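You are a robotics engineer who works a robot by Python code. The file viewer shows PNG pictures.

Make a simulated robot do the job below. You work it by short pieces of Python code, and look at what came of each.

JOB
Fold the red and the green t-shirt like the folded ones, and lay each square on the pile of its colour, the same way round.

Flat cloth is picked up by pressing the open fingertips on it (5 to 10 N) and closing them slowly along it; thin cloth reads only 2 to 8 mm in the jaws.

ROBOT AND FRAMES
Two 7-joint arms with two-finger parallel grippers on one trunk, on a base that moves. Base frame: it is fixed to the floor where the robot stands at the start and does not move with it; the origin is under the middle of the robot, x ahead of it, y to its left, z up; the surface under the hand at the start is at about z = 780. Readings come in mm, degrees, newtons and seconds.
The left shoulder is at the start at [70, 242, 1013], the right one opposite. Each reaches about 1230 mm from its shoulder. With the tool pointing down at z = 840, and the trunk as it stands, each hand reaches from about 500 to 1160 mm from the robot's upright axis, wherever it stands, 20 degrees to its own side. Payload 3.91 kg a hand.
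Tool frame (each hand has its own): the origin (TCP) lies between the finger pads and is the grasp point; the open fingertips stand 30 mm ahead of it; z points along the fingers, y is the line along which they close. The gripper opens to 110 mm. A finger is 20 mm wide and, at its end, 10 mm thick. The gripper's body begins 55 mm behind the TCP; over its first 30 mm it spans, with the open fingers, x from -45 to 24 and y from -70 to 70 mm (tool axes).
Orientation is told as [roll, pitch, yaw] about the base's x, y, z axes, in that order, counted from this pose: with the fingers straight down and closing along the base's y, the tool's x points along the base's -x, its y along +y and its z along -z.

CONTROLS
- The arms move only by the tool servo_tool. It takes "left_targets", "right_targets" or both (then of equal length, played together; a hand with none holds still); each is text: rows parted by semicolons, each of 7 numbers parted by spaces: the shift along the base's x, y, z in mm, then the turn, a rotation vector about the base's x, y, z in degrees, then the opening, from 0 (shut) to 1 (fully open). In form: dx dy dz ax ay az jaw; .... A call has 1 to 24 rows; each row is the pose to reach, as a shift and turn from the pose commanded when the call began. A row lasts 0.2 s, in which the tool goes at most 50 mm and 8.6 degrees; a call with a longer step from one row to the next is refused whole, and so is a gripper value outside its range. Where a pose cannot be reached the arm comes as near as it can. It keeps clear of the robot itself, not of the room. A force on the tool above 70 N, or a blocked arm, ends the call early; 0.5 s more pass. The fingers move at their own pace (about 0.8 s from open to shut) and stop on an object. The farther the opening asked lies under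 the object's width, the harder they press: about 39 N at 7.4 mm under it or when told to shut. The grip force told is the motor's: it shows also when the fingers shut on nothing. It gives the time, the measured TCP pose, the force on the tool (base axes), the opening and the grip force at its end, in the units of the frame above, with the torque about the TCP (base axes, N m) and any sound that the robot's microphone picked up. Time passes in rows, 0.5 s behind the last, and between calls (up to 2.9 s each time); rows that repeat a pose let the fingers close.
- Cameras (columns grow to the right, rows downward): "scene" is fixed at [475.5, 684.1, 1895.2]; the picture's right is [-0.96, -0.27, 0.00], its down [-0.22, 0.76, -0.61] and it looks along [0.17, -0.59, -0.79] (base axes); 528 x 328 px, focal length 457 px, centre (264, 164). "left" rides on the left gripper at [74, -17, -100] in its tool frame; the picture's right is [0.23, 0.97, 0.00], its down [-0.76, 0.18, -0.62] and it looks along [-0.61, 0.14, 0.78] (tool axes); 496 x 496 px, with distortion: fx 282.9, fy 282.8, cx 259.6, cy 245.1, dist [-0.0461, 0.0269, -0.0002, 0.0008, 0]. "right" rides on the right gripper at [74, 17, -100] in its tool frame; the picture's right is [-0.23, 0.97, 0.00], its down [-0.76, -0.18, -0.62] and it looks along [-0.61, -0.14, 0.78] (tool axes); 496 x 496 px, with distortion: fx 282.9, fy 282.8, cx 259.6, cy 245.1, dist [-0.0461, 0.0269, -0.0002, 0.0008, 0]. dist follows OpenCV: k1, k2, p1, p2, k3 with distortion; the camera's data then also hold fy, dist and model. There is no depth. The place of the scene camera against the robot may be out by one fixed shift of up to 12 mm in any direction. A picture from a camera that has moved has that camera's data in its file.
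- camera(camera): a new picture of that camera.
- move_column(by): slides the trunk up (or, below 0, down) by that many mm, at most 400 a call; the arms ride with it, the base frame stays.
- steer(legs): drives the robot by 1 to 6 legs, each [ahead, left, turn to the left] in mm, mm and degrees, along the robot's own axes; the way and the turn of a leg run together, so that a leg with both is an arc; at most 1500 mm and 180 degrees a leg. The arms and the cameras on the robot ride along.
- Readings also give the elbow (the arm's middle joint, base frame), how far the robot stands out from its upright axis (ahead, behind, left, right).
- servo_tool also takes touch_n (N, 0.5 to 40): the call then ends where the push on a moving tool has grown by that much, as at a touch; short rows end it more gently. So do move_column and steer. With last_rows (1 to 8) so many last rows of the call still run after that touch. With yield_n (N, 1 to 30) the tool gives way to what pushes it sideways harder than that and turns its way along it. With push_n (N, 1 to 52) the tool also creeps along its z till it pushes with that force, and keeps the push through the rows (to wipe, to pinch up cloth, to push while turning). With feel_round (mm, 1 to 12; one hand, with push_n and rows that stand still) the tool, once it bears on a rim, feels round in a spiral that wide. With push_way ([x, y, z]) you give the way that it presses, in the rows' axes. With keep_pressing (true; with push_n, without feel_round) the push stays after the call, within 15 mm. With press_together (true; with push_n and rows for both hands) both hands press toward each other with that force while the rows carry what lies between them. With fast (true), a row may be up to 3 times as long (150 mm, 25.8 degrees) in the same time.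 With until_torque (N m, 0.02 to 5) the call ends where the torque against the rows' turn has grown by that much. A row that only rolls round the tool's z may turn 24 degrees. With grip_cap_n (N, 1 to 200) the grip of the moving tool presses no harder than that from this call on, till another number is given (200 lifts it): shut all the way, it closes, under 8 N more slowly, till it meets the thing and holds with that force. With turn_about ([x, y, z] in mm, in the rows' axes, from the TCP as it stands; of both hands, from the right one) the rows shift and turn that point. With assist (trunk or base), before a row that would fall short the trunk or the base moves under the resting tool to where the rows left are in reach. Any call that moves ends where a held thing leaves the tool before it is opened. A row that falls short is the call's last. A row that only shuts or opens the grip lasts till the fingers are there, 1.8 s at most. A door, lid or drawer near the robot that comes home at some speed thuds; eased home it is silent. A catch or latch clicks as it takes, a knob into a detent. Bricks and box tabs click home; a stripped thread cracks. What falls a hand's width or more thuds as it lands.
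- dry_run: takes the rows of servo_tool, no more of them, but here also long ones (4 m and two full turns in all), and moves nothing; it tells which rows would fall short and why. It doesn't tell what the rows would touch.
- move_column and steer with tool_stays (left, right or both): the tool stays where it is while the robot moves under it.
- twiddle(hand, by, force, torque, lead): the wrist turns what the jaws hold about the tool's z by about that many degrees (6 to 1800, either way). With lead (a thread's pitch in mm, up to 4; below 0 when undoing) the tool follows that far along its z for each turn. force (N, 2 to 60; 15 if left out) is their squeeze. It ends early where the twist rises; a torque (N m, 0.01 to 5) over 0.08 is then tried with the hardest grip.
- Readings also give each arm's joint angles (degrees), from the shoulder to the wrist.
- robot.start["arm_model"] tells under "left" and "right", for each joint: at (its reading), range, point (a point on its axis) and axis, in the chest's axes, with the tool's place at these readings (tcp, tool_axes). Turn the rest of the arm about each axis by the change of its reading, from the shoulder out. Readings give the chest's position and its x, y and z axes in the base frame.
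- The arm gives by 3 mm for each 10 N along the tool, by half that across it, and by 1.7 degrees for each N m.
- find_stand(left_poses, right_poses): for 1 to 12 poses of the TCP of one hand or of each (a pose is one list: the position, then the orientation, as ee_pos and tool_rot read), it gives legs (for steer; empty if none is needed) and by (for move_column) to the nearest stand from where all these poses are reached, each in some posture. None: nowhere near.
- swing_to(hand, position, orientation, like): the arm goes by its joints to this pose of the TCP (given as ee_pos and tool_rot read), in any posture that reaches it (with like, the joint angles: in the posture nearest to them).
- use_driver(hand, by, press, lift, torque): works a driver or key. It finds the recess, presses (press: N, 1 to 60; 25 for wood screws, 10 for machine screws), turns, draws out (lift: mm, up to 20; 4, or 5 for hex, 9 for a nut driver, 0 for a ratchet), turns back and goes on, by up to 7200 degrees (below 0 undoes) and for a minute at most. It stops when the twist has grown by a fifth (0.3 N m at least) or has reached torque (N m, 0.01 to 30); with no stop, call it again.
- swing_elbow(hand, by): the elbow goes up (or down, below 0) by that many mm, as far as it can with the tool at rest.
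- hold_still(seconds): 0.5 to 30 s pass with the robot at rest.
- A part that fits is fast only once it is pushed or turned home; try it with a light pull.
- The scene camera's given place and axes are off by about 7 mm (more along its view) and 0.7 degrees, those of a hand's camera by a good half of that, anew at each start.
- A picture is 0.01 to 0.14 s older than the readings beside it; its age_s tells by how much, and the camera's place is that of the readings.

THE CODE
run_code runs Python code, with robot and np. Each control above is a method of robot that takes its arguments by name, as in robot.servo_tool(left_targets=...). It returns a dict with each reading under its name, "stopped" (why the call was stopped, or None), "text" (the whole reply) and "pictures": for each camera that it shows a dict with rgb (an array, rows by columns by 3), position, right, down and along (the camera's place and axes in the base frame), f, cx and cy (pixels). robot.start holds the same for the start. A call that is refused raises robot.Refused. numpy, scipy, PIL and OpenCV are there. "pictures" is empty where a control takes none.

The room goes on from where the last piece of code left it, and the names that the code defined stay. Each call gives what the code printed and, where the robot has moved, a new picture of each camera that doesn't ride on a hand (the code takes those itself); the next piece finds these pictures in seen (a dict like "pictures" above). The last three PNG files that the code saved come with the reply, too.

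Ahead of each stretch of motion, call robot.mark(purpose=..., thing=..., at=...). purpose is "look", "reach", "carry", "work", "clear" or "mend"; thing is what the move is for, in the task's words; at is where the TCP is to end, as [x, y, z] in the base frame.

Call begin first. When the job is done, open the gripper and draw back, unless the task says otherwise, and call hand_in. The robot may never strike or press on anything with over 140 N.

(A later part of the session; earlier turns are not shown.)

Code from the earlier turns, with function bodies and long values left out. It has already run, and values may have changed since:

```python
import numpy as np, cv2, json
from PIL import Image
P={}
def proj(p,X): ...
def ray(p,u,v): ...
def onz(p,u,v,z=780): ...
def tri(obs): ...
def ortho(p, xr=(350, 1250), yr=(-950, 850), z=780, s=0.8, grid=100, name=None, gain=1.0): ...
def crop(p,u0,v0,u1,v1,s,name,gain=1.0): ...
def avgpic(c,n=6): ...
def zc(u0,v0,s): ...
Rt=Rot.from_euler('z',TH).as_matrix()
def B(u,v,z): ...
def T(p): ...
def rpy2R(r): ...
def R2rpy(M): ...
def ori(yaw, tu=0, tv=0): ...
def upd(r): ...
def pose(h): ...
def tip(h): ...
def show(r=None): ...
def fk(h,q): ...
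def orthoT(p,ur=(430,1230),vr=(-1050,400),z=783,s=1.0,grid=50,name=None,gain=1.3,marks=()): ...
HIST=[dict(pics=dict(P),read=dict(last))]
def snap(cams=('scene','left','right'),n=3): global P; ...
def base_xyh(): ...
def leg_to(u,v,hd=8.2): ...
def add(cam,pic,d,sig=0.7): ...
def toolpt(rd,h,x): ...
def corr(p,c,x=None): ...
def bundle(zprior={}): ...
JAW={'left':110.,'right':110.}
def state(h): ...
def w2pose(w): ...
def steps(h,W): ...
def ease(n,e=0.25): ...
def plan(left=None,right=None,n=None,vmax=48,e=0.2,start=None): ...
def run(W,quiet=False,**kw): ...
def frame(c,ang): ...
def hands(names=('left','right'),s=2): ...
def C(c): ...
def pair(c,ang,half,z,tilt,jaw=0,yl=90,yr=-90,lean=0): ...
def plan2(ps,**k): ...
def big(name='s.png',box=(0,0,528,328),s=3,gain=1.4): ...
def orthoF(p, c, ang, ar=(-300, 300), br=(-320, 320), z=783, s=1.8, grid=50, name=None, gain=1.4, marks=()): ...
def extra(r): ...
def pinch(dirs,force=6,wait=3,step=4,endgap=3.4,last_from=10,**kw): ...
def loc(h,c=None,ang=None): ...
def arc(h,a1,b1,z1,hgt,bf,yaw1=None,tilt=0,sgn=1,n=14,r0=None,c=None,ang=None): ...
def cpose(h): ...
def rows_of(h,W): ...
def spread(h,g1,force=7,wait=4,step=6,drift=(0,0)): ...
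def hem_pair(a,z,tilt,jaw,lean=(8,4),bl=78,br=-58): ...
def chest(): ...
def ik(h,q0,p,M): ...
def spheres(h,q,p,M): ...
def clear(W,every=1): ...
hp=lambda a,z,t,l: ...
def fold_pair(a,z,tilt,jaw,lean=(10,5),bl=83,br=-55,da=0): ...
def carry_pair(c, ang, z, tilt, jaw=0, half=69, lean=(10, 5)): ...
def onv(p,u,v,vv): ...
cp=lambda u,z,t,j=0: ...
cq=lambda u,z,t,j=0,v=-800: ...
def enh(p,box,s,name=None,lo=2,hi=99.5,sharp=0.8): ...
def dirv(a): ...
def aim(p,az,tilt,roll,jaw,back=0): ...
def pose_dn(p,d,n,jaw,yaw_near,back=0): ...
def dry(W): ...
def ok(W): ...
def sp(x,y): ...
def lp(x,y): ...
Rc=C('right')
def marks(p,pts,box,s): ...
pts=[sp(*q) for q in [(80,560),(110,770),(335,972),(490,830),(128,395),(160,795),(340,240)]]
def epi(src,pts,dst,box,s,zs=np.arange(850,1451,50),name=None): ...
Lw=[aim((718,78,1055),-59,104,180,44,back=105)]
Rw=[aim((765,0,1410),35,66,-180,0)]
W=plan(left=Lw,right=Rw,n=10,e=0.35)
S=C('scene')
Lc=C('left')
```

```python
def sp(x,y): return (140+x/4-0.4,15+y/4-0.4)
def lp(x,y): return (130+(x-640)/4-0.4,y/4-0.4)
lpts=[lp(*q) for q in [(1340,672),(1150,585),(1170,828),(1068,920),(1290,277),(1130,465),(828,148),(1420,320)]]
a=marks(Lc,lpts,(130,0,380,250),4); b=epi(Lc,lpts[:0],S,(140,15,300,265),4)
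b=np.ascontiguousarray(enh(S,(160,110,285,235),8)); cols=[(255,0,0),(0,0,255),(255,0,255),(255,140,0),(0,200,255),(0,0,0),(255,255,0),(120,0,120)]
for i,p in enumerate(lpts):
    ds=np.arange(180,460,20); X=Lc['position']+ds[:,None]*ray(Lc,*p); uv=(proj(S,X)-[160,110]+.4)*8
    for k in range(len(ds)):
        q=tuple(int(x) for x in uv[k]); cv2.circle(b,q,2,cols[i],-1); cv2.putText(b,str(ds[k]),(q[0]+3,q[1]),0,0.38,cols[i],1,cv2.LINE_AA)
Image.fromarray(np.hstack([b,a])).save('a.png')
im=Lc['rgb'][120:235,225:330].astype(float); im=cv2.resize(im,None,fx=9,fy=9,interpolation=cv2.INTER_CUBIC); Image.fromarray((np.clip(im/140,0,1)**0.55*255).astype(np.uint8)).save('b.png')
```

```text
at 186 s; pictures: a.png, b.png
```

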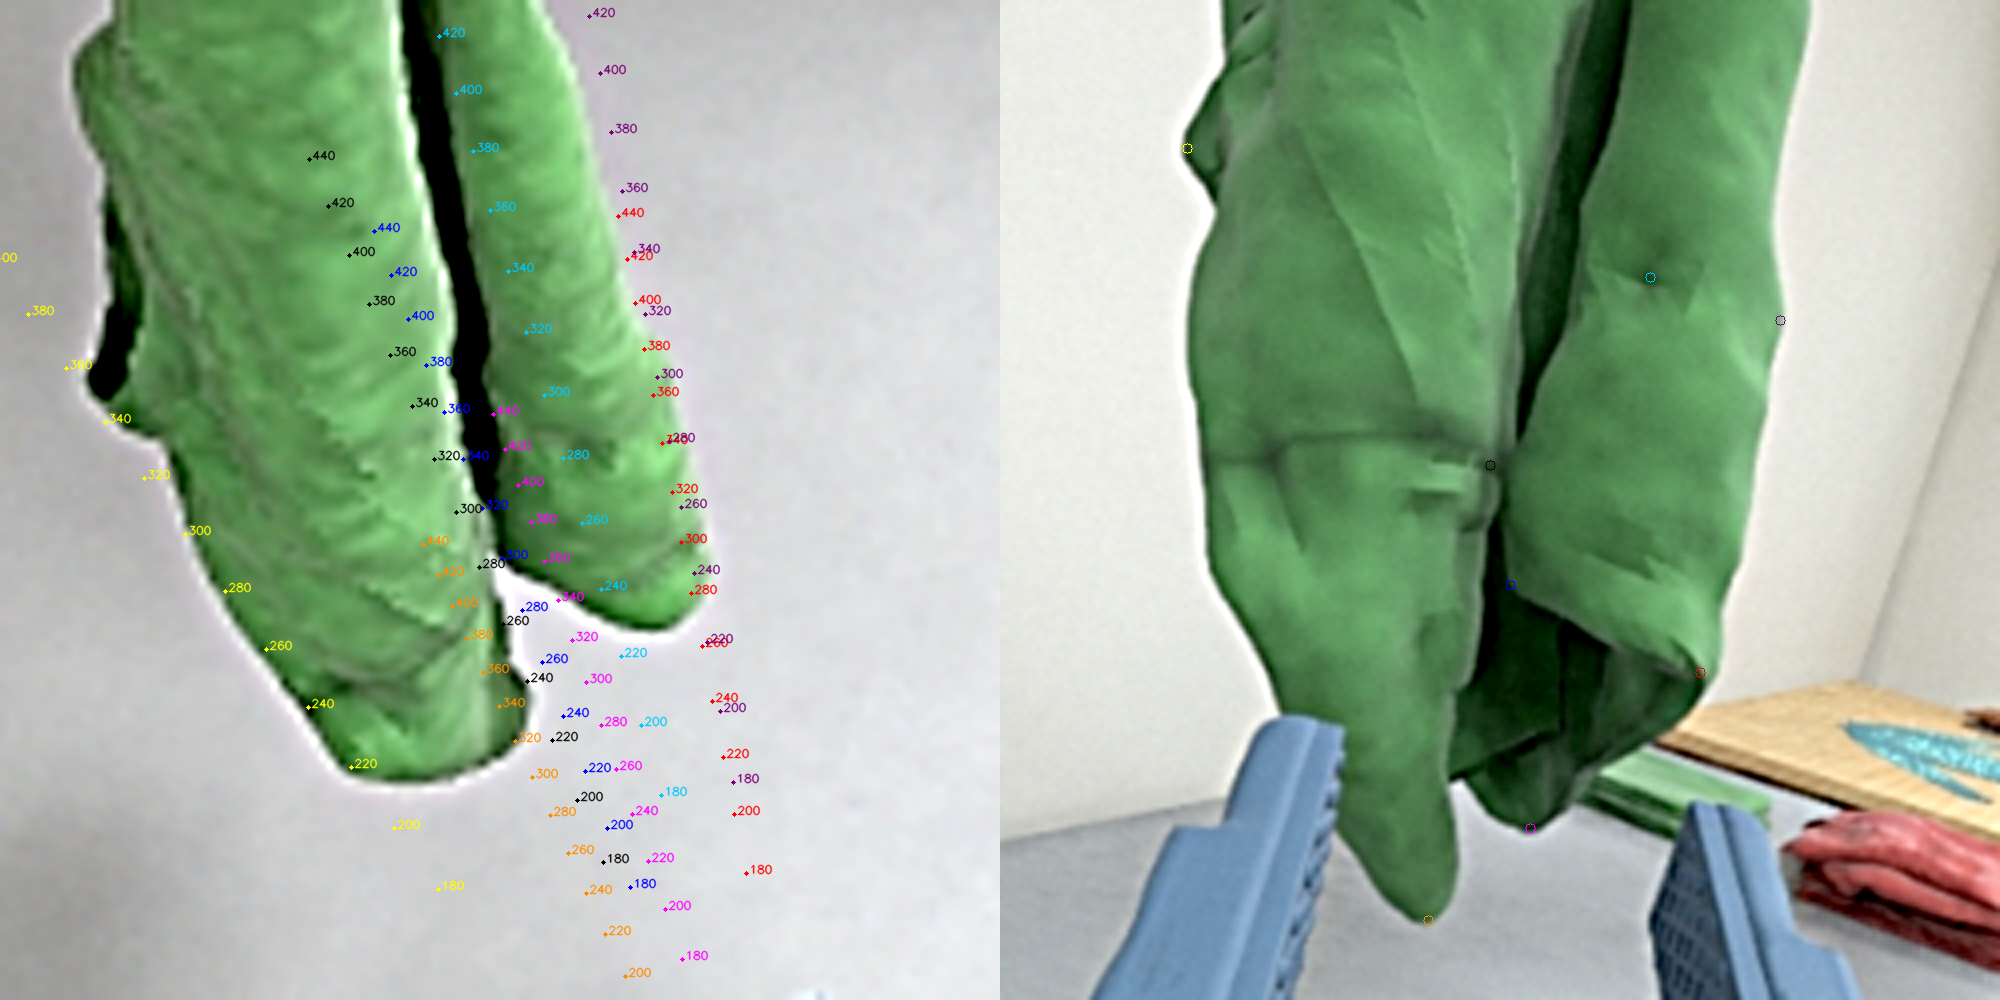

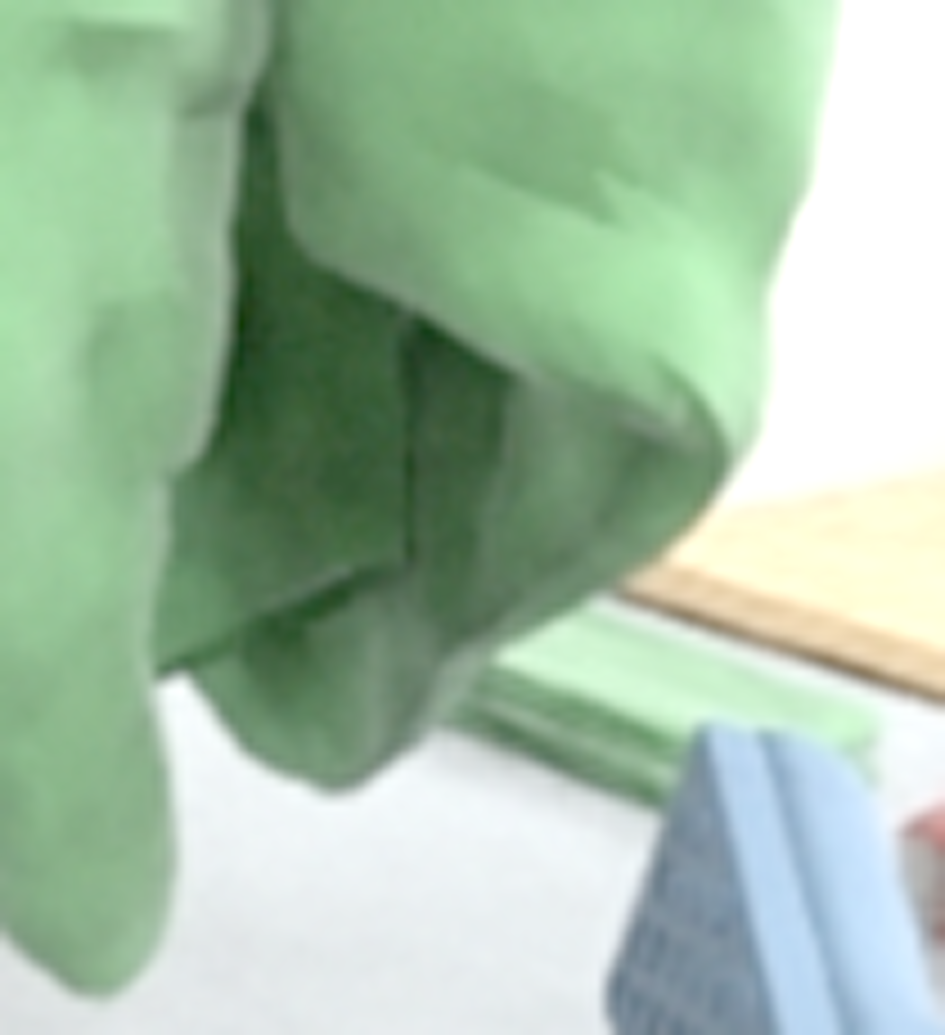

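```python
g=np.array(tip('right'))
for nme,p,d in [('fold1',lpts[0],283),('corner',lpts[1],296),('fold2',lpts[2],370),('lowest',lpts[3],325),('dimple',lpts[4],280),('armpit?',lpts[5],262),('collar',lpts[6],348),('edge',lp(1200,730),370),('seam up',lp(1222,200),320),('seam mid',lp(1150,470),300)]:
    X=T(Lc['position']+d*ray(Lc,*p)); print(nme,X.round(),np.linalg.norm(X-g).round())
print(T(Lc['position']))
Image.fromarray(np.hstack([enh(S,(160,20,260,120),8),enh(C('right'),(180,150,380,350),4)])).save('a.png')
```

```text
fold1 [ 691.   27. 1039.] 380.0
corner [ 742.   33. 1047.] 366.0
fold2 [750. -31. 970.] 442.0
lowest [749.  28. 952.] 459.0
dimple [ 720.   43. 1115.] 301.0
armpit? [ 735.   67. 1072.] 346.0
collar [ 845.   48. 1126.] 299.0
edge [ 751.  -38. 1001.] 411.0
seam up [ 753.   17. 1133.] 277.0
seam mid [ 750.   31. 1072.] 339.0
[ 606.16021442  294.77767025 1071.12863462]
at 186 s; pictures: a.png
```

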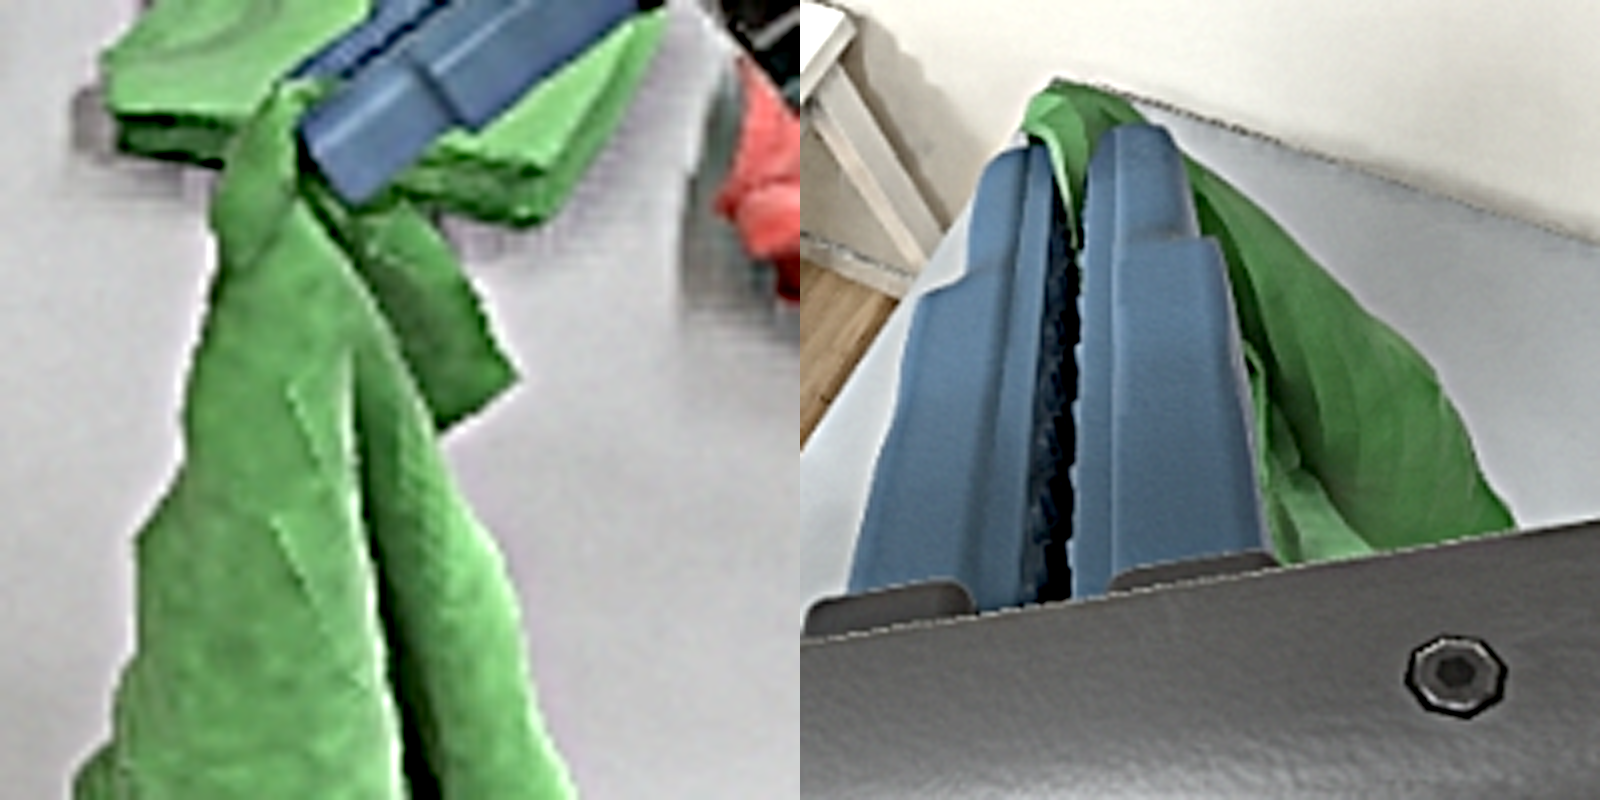

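```python
p_t=T(Lc['position']+325*ray(Lc,*lp(1050,890)))   # a little above the tip, middle of the lobe
print(p_t)
az=-61; tgt=np.r_[p_t[:2]+14*dirv(az),961]
Lw=[aim(tgt,az,98,180,54,back=85),aim(tgt,az,95,180,54)]
W=plan(left=Lw,vmax=30,e=0.3); print(len(W['left']),clear(W,3))
if ok(W):
    robot.mark(purpose='reach',thing='green t-shirt, lowest cuff',at=[float(x) for x in w2pose(Lw[-1])[0]])
    r=run(W)
    snap(n=2);snap(n=5); S=C('scene');Lc=C('left')
    Image.fromarray(np.hstack([enh(S,(170,140,295,265),8),enh(Lc,(130,50,380,300),4)])).save('a.png')
```

```text
[755.67868673  29.03078676 958.66610597]
10 [(355, 14, 14), (355, 14, 14), (355, 14, 14), (355, 14, 14)]
every row is in reach
stopped: None t 188.3
left tip(u,v,z) [762.8  17.  962. ] rot [-178.8, 84.6, -51.4] F [-0.2, 0.7, 0.0] gap 53.3 gf 0.2 q [70.4, 57.5, -73.9, 120.0, 50.8, 1.2, -150.7]
right tip(u,v,z) [7.6560e+02 4.0000e-01 1.4101e+03] rot [-0.3, 66.0, -137.1] F [0.0, 0.0, -0.7] gap 2.5 gf 27.9 q [156.0, 26.7, -120.8, 97.9, -71.2, 32.4, 41.1]
  > left joints allow a turn about the tool's z of: [150.0, -350.0]
at 188 s; pictures: scene, a.png
```

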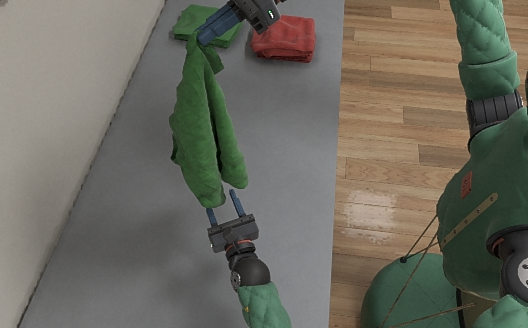

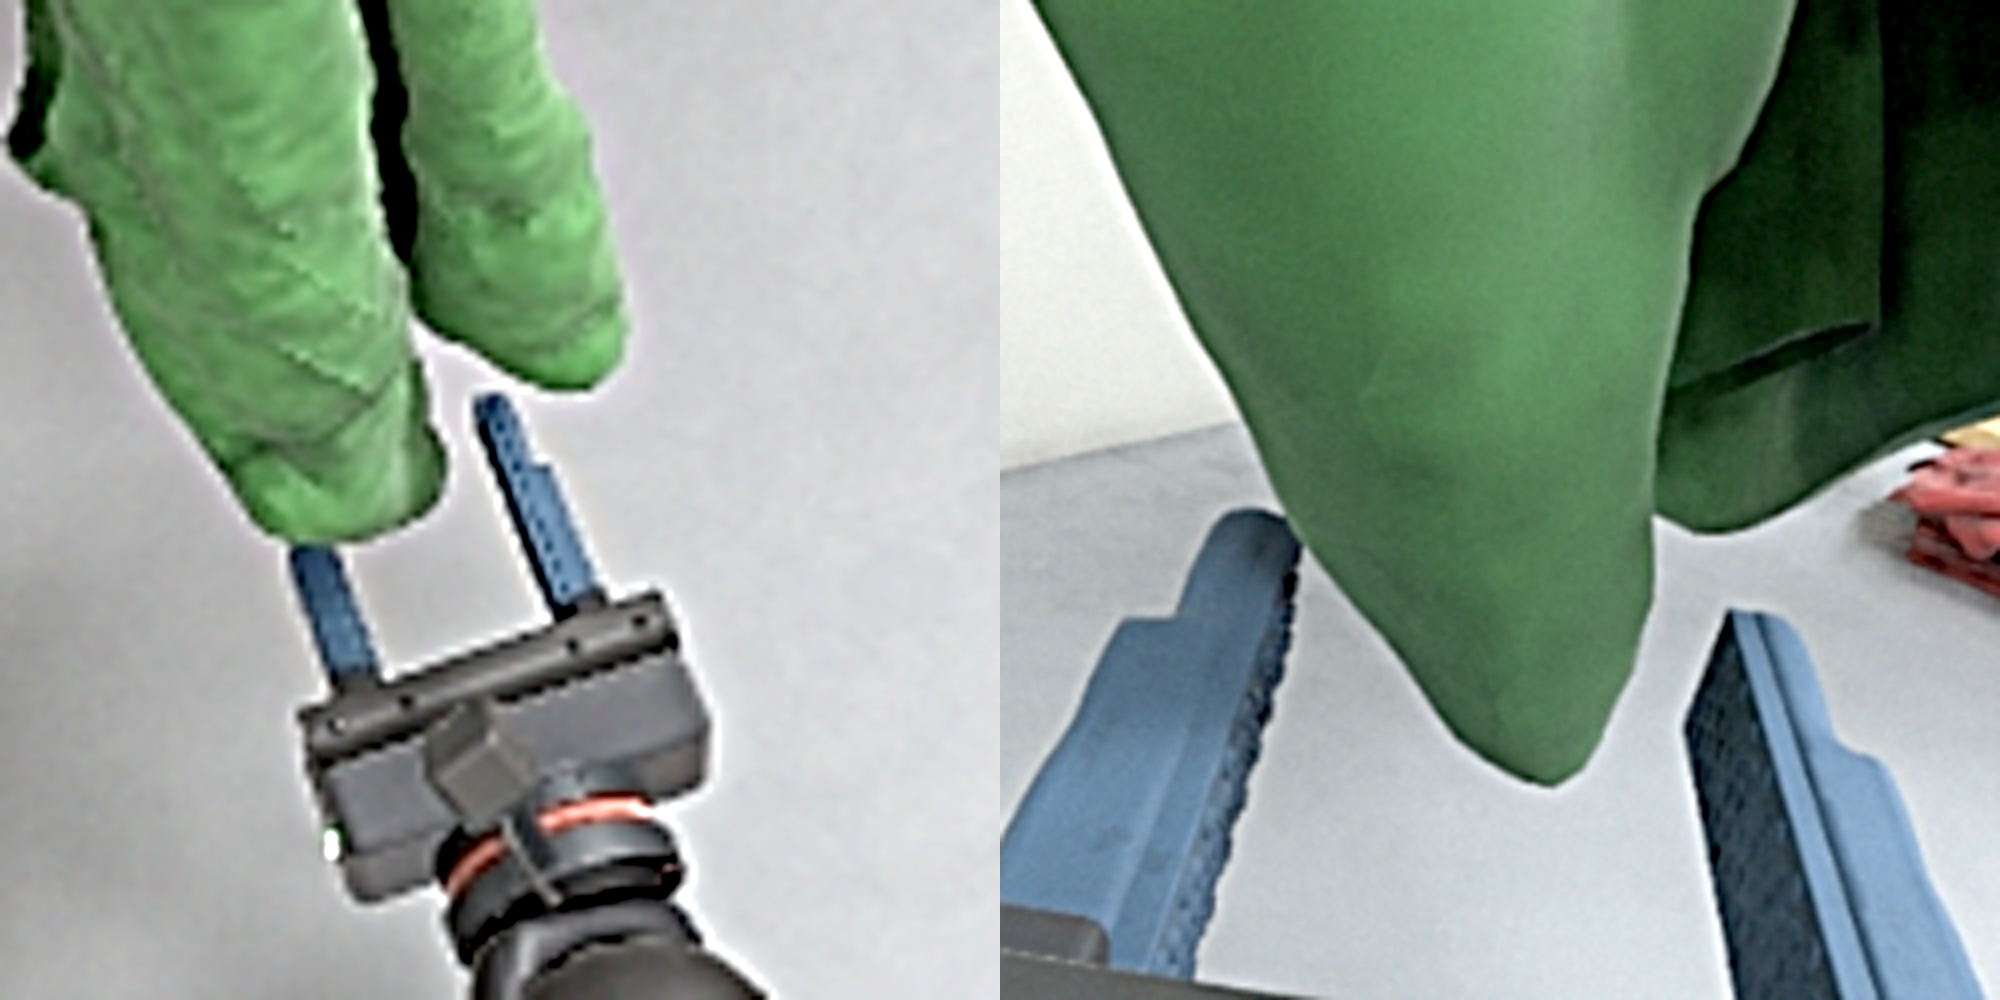

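```python
L1=corr(HIST[-3]['pics']['left'],'left'); L2=Lc
def lp2(x,y): return (130+(x-1000)/4-0.4,50+y/4-0.4)
for nme,a,b in [('tip',lp(1068,921),lp2(1550,786)),('inner corner',(225+410/9-.4,120+560/9-.4),lp2(1876,326)),('fold2',lp(1168,830),lp2(1712,533))]:
    X,e=tri([(L1,*a),(L2,*b)]); p,M=pose('left'); print(nme,T(X).round(1),np.round(e,1),'tool',(M.T@(X-p)).round(1), np.linalg.norm(T(X)-g).round())
im=Lc['rgb'][0:260,200:496].astype(float); im=cv2.resize(im,None,fx=4,fy=4,interpolation=cv2.INTER_CUBIC); Image.fromarray((np.clip(im/160,0,1)**0.6*255).astype(np.uint8)).save('b.png')
```

```text
tip [748.3  29.5 951.6] [0.6 0.6] tool [-8.6  6.6 11.1] 459.0
inner corner [ 737.6   -9.1 1007.4] [0.5 0.5] tool [44.3 34.6 44.7] 403.0
fold2 [758.7 -48.9 962.8] [0.2 0.2] tool [-4.4 35.7 85.4] 450.0
at 188 s; pictures: b.png
```

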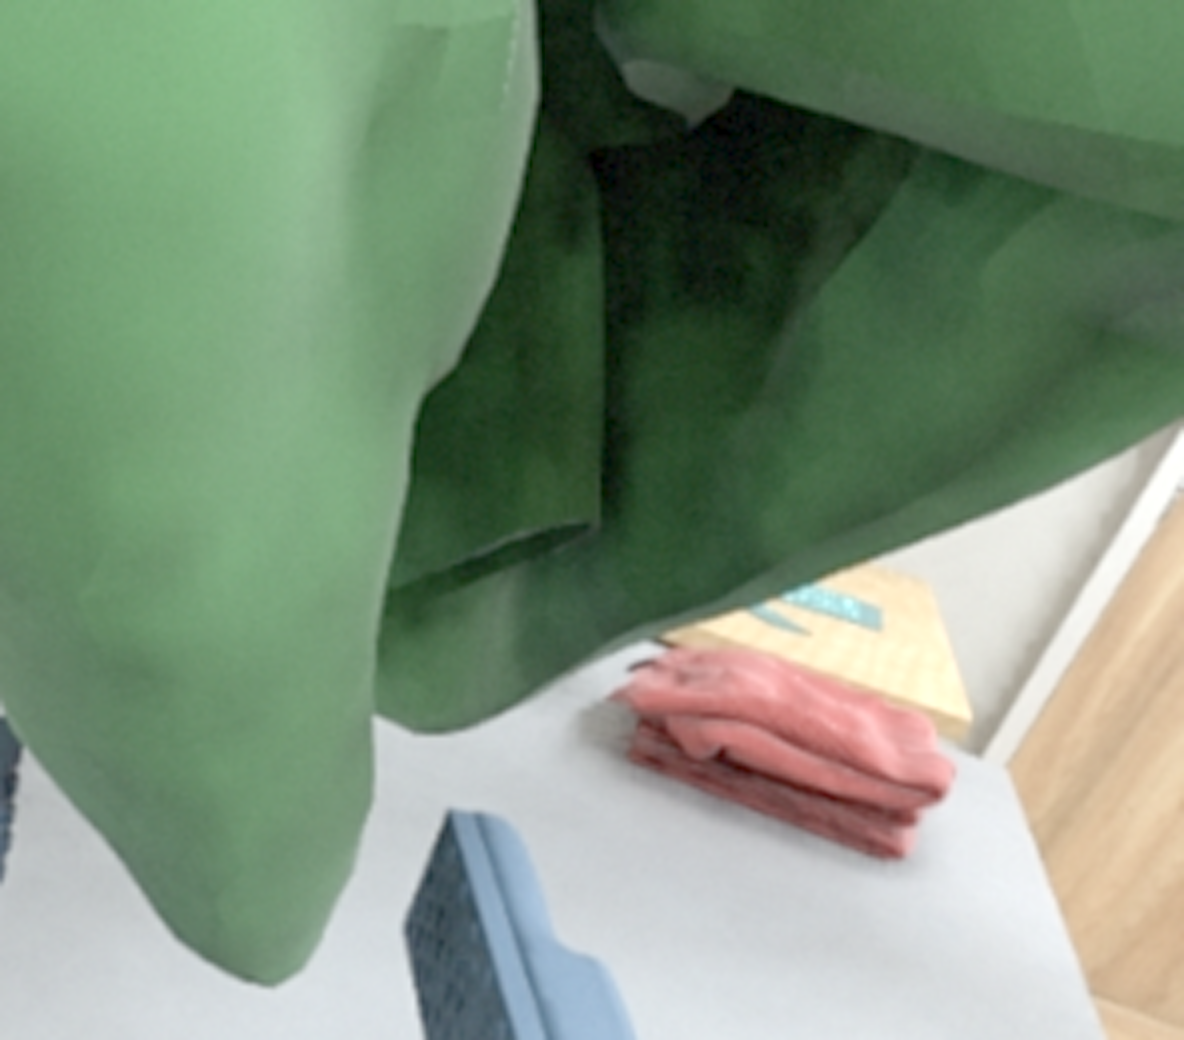

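```python
r=upd(robot.servo_tool(left_targets='0 0 0 0 0 0 0; 0 0 0 0 0 0 0')); JAW['left']=0.; show(r)
am=robot.start['arm_model']['right']
print([ (j['range'],np.round(j['point'])) for j in am['joints']] if 'joints' in am else am, am.get('tcp'))
hands()
```

```text
stopped: None t 189.5
left tip(u,v,z) [762.5  17.5 961.8] rot [-178.9, 84.8, -51.5] F [-0.1, 0.6, -0.7] gap 2.5 gf 39.0 q [70.8, 57.7, -74.4, 120.0, 50.8, 1.1, -150.5]
right tip(u,v,z) [7.655e+02 3.000e-01 1.410e+03] rot [-0.3, 66.0, -137.1] F [0.0, 0.0, -0.7] gap 2.5 gf 27.8 q [156.0, 26.8, -120.8, 97.9, -71.2, 32.4, 41.1]
{'at': [123.58, 51.08, -108.17, 90.15, -69.65, 98.17, -142.79], 'range': [[-66.0, 170.0], [-23.0, 147.0], [-147.0, 147.0], [2.0, 144.0], [-164.0, 164.0], [-115.0, 115.0], [-172.0, 172.0]], 'point': [[60.7, -155.3, 1.4], [60.7, -241.9, 1.4], [145.1, -368.1, 58.7], [371.3, -640.4, 198.0], [516.2, -573.5, 235.8], [782.8, -370.1, 288.4], [783.7, -370.1, 233.4]], 'axis': [[0.0, -1.0, 0.0006], [0.5607, -0.0005, -0.828], [0.5202, -0.7778, 0.3527], [-0.3318, 0.1965, 0.9227], [0.7855, 0.5991, 0.1549], [-0.6052, 0.796, -0.0102], [0.0166, -0.0002, -0.9999]], 'slides': [False, False, False, False, False, False, False], 'tcp': [786.0, -370.2, 98.4], 'tool_axes': [[-0.9999, -0.0006, -0.0166], [-0.0005, 1.0, -0.0003], [0.0166, -0.0002, -0.9999]]} [786.0, -370.2, 98.4]
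at 190 s; pictures: scene, hands.png
```

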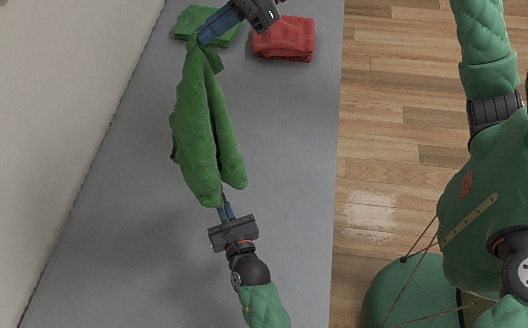

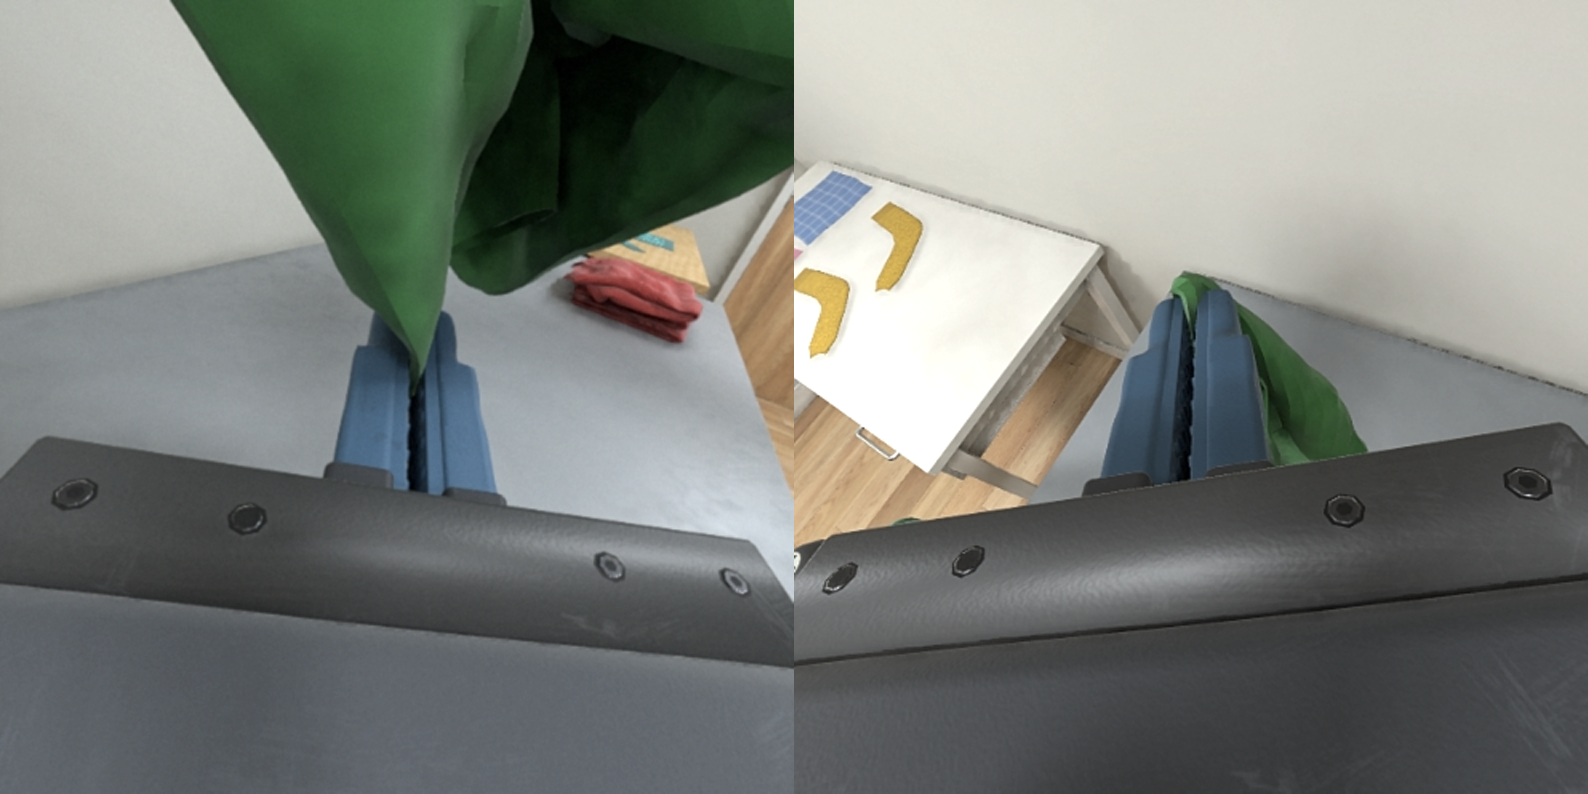

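```python
def duo(c,el,azl,half,lo,ro):
    d=np.r_[np.cos(np.radians(el))*dirv(azl),np.sin(np.radians(el))]
    return aim(np.array(c)+half*d,lo[0],lo[1],lo[2],0),aim(np.array(c)-half*d,ro[0],ro[1],ro[2],0)
ps=[duo((764,5,1215),-68,92,220,(-66,85,180),(48,64,-180)),
    duo((760,-5,1255),-42,100,218,(-70,70,180),(68,60,-180)),
    duo((752,-25,1290),-14,118,217,(-58,54,180),(88,54,-180)),
    duo((745,-40,1300),0,145,217,(-35,45,180),(100,50,-180))]
W=plan2(ps,vmax=40,e=0.25)
print(len(W['left']),np.linalg.norm(W['left'][:,:3]-W['right'][:,:3],axis=1).round(),clear(W,3))
if ok(W):
    robot.mark(purpose='work',thing='green t-shirt: spread it between the hands',at=[float(x) for x in w2pose(ps[-1][0])[0]])
    r=run(W)
    snap(n=1)
```

```text
20 [447. 445. 443. 441. 439. 439. 440. 440. 436. 428. 423. 424. 429. 437.
 438. 436. 434. 433. 433. 434.] [(355, 14, 14), (355, 14, 14), (355, 14, 14), (355, 14, 14, 'ik', 4), (355, 14, 14, 'ik', 12), (355, 14, 14, 'ik', 36), (355, 14, 14, 'ik', 14)]
every row is in reach
stopped: None t 194.9
left tip(u,v,z) [ 567.8   84.4 1299.5] rot [0.3, 44.9, 153.3] F [0.3, 0.5, -0.9] gap 2.5 gf 38.6 q [152.0, 55.2, -103.0, 121.3, -65.1, 66.6, 35.2]
right tip(u,v,z) [ 922.4 -165.9 1299.7] rot [0.0, 50.1, -71.9] F [-0.1, 0.2, -0.1] gap 2.5 gf 27.2 q [115.9, 26.1, -88.0, 50.1, -32.8, 93.5, -60.7]
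  > left joints allow a turn about the tool's z of: [210.0, -140.0]
  > right joints allow a turn about the tool's z of: [250.0, -120.0]
at 195 s; pictures: scene
```

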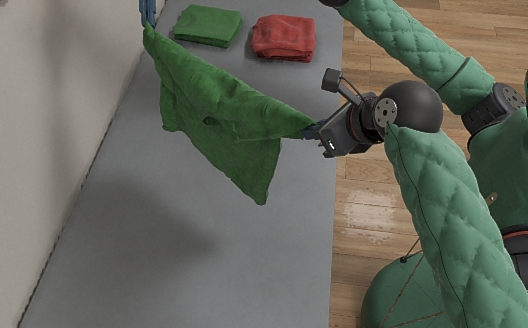

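```python
snap(n=1); hands(); enh(P['scene'],(40,0,400,300),4,'s.png');
```

```text
at 195 s; pictures: hands.png, s.png
```

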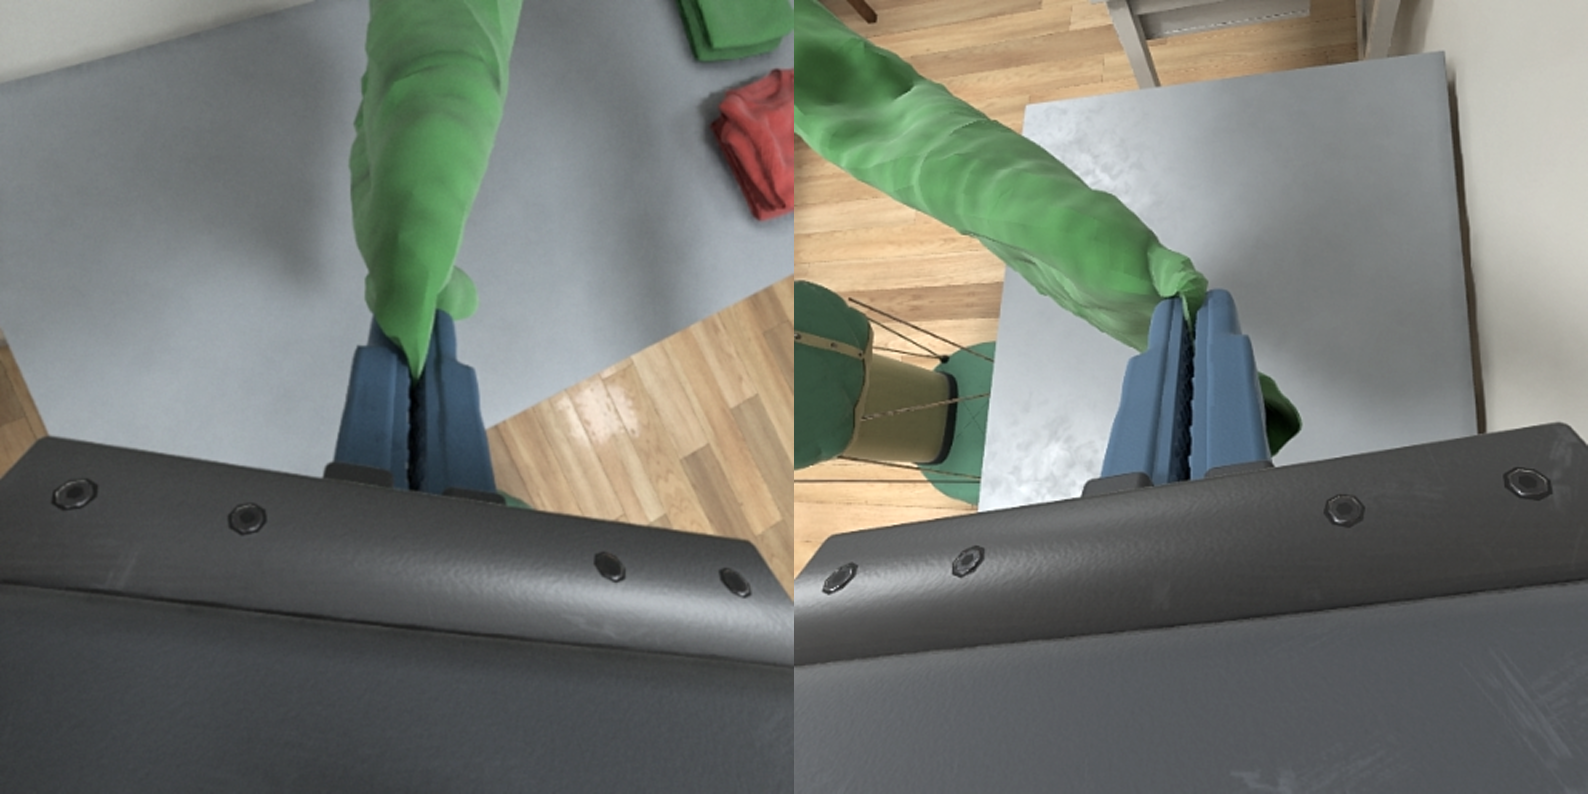

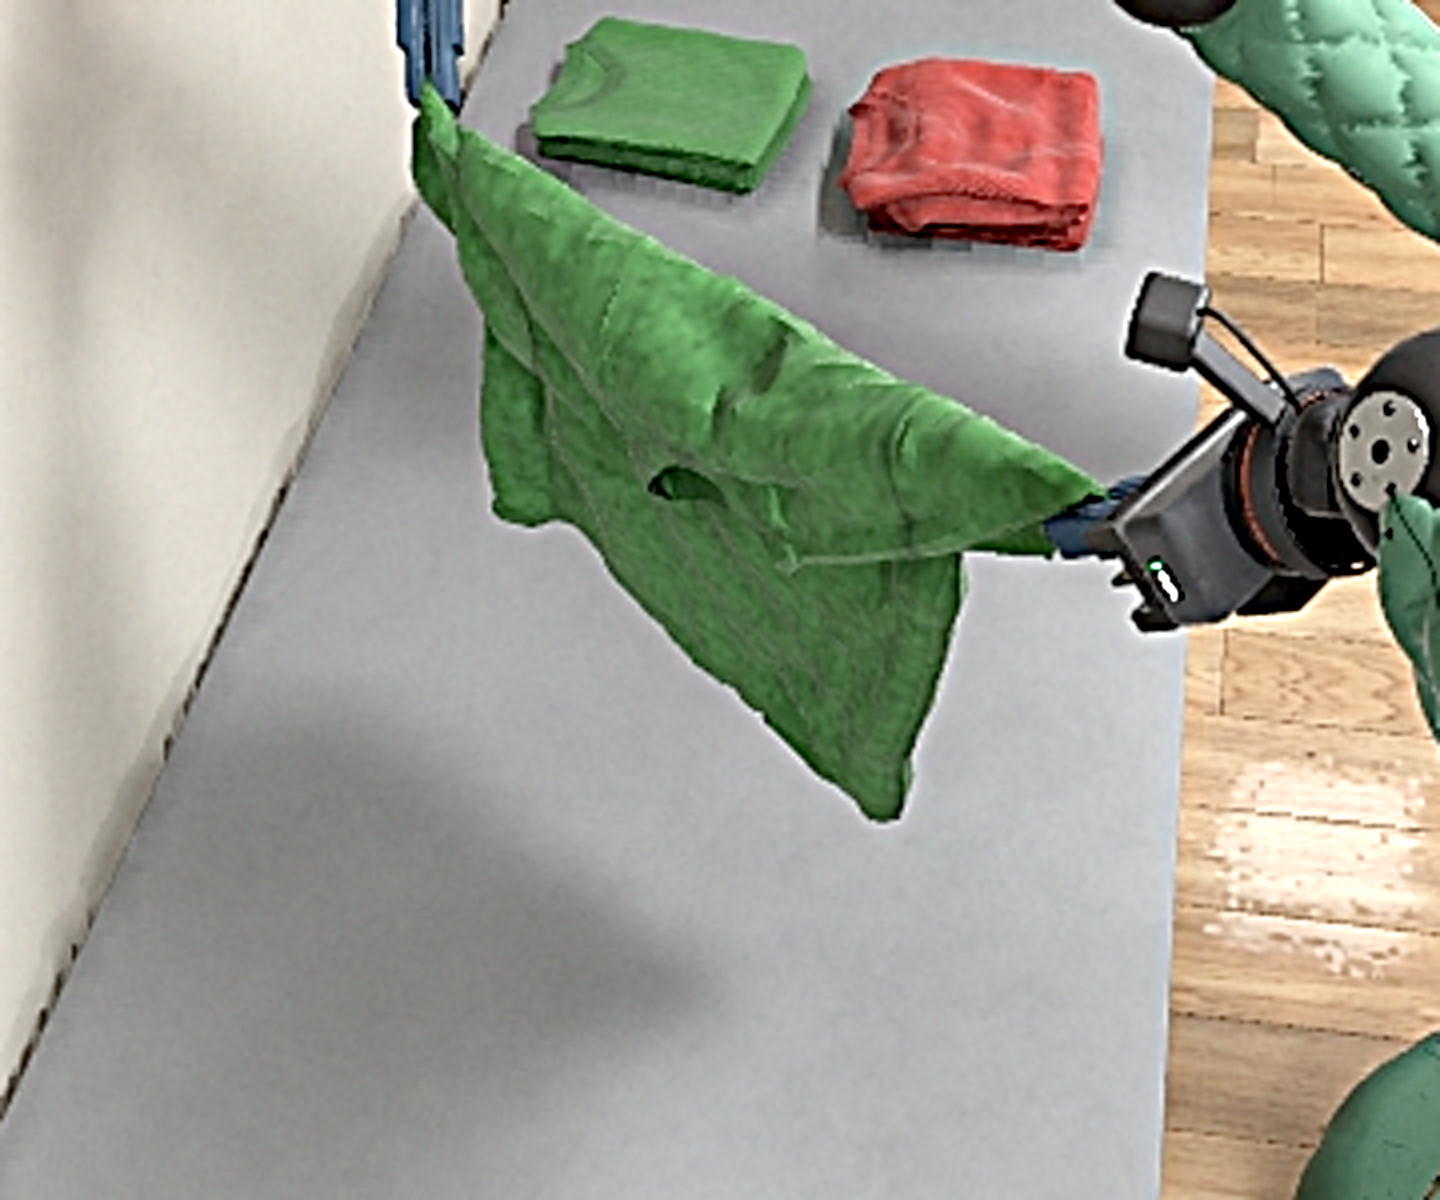

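```python
snap(n=8); S=C('scene')
pl=np.array(tip('left'));pr=np.array(tip('right')); e1=(pl-pr); e1[2]=0; Lsep=np.linalg.norm(e1); e1/=Lsep; nrm=np.array([e1[1],-e1[0],0]); print(Lsep,e1,nrm)
def vplane(p,o,e1,xr,zr,s,name=None,off=0):
    xs=np.arange(xr[0],xr[1],1/s); zs=np.arange(zr[1],zr[0],-1/s); n=np.array([e1[1],-e1[0],0])
    X=(np.r_[o[:2],0]+off*n+xs[None,:,None]*e1+zs[:,None,None]*np.array([0,0,1.]))@Rt.T
    uv=proj(p,X).astype(np.float32); im=cv2.remap(p['rgb'],uv[...,0],uv[...,1],cv2.INTER_CUBIC)
    im=np.ascontiguousarray((np.clip(im.astype(float)/170,0,1)**0.8*255).astype(np.uint8))
    for x in range(int(np.ceil(xr[0]/50)*50),xr[1],50): cv2.putText(im,str(x),(int((x-xr[0])*s),12),0,0.4,(255,0,0),1); cv2.line(im,(int((x-xr[0])*s),14),(int((x-xr[0])*s),24),(255,0,0),1)
    for z in range(int(np.ceil(zr[0]/50)*50),zr[1],50): cv2.putText(im,str(z),(2,int((zr[1]-z)*s)),0,0.4,(255,0,0),1); cv2.line(im,(0,int((zr[1]-z)*s)),(44,int((zr[1]-z)*s)),(255,0,0),1)
    if name: Image.fromarray(im).save(name)
    return im
vplane(S,pr,e1,(-80,520),(800,1400),2,'a.png')
Image.fromarray(np.hstack([enh(P['right'],(0,0,340,300),3),enh(P['left'],(170,0,370,300),3)])).save('b.png')
```

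```text
434.06723807164417 [-0.81698616  0.57665728  0.        ] [0.57665728 0.81698616 0.        ]
at 195 s; pictures: a.png, b.png
```

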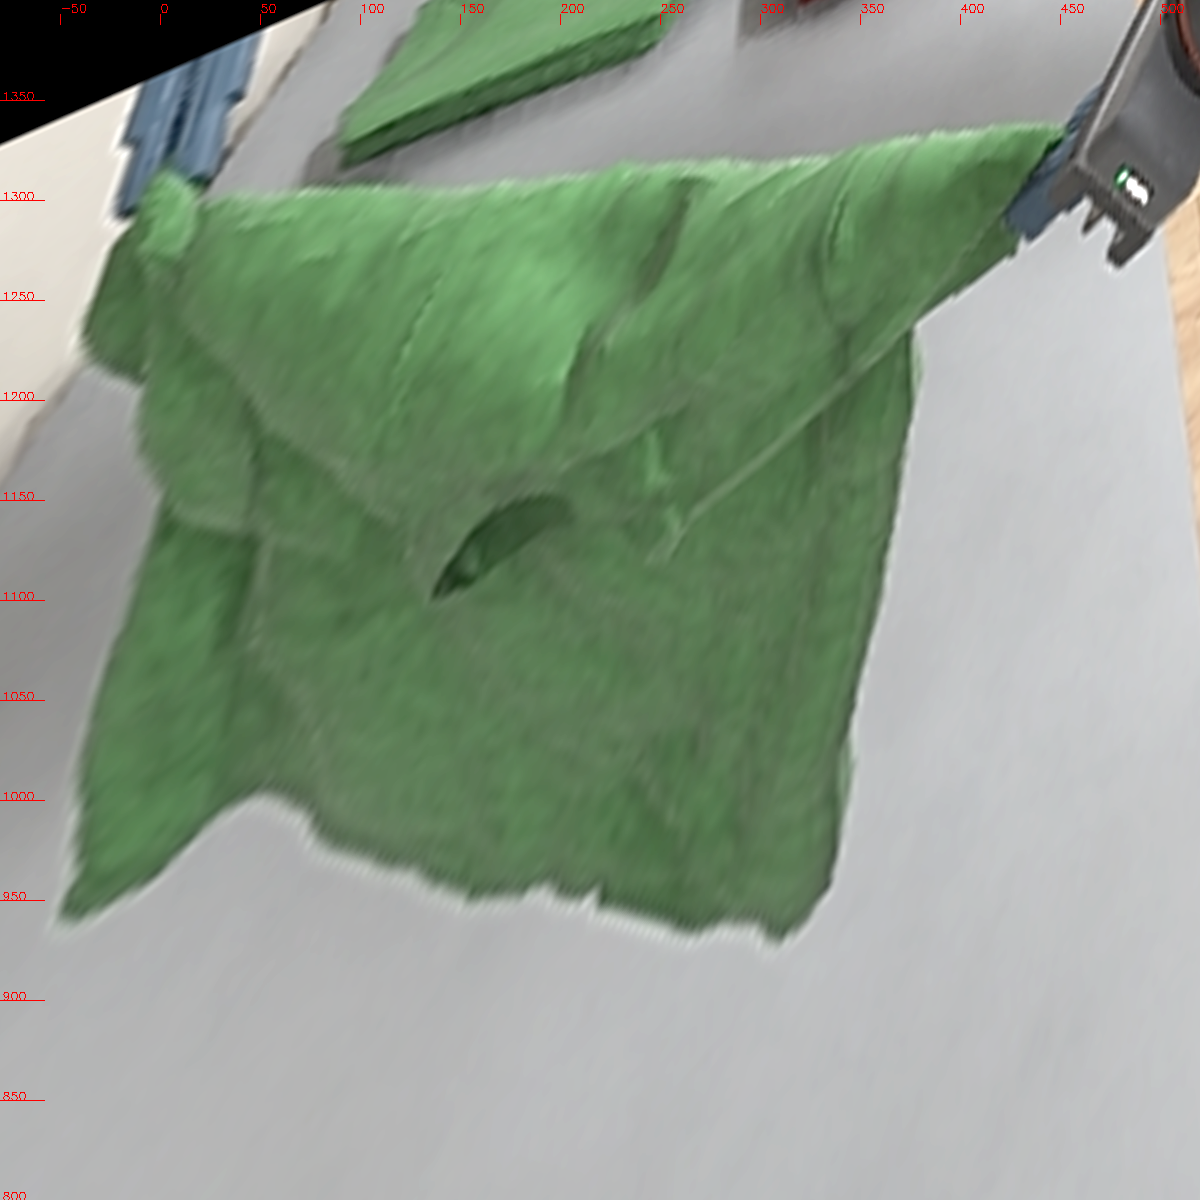

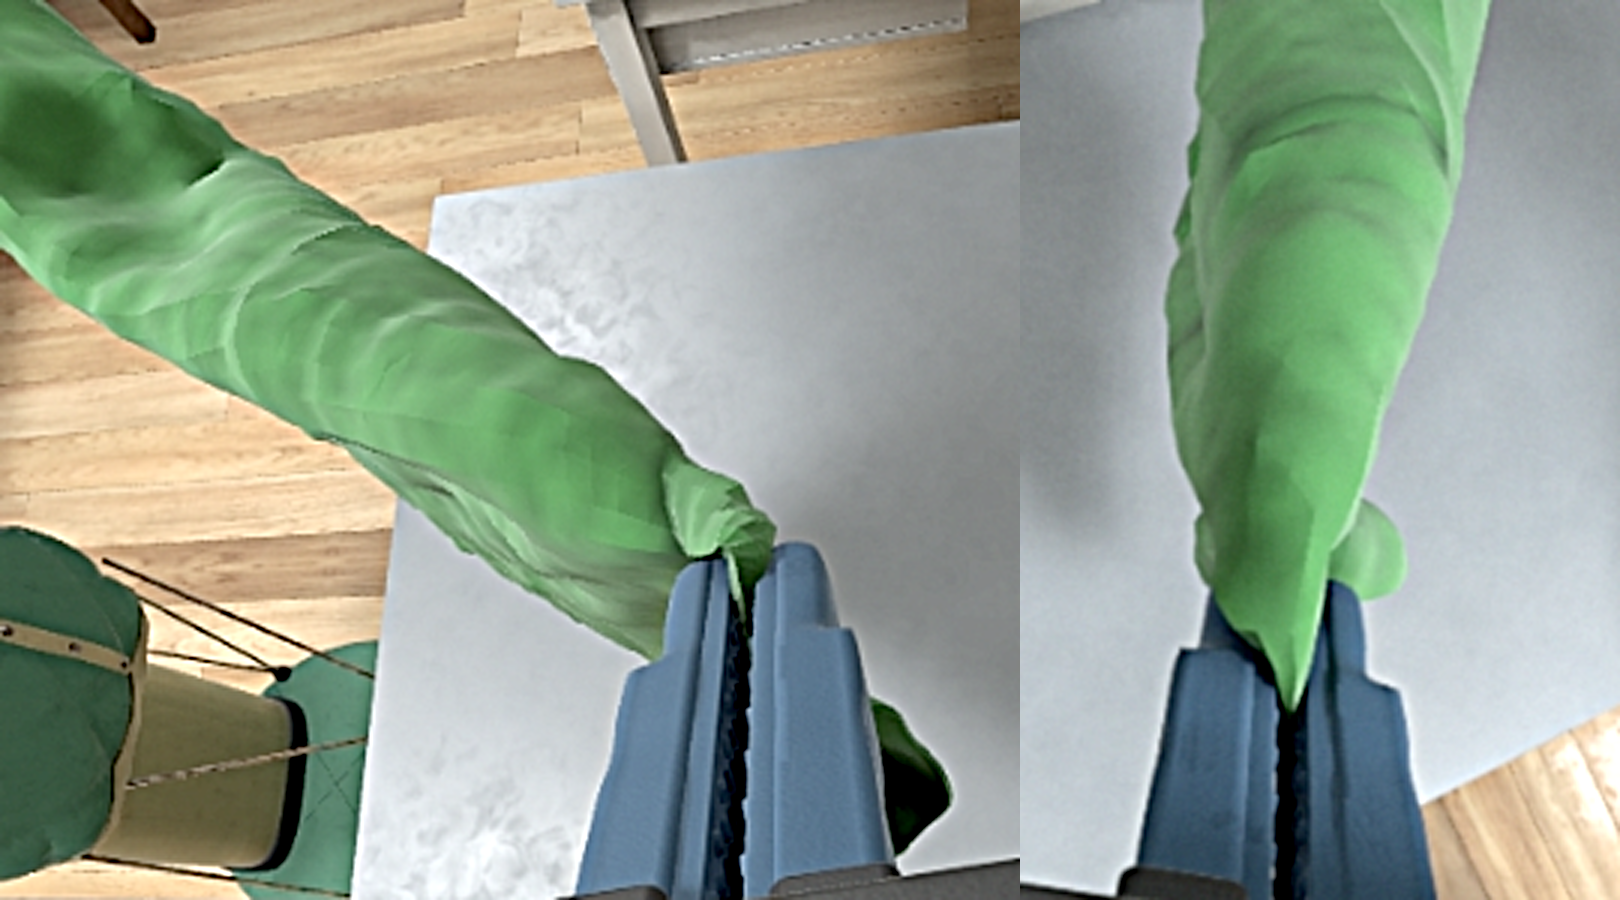

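```python
Lc=C('left');Rc_=C('right')
pts=[(40+x/4-.4,y/4-.4) for x,y in [(885,822),(912,770),(505,520),(555,520),(655,487),(790,572)]]
a=epi(S,pts,Lc,(190,80,340,260),5,zs=np.arange(820,1300,30)); b=epi(S,pts,Rc_,(150,130,350,310),5,zs=np.arange(820,1300,30))
Image.fromarray(np.hstack([a,b])).save('a.png')
```

```text
at 195 s; pictures: a.png
```

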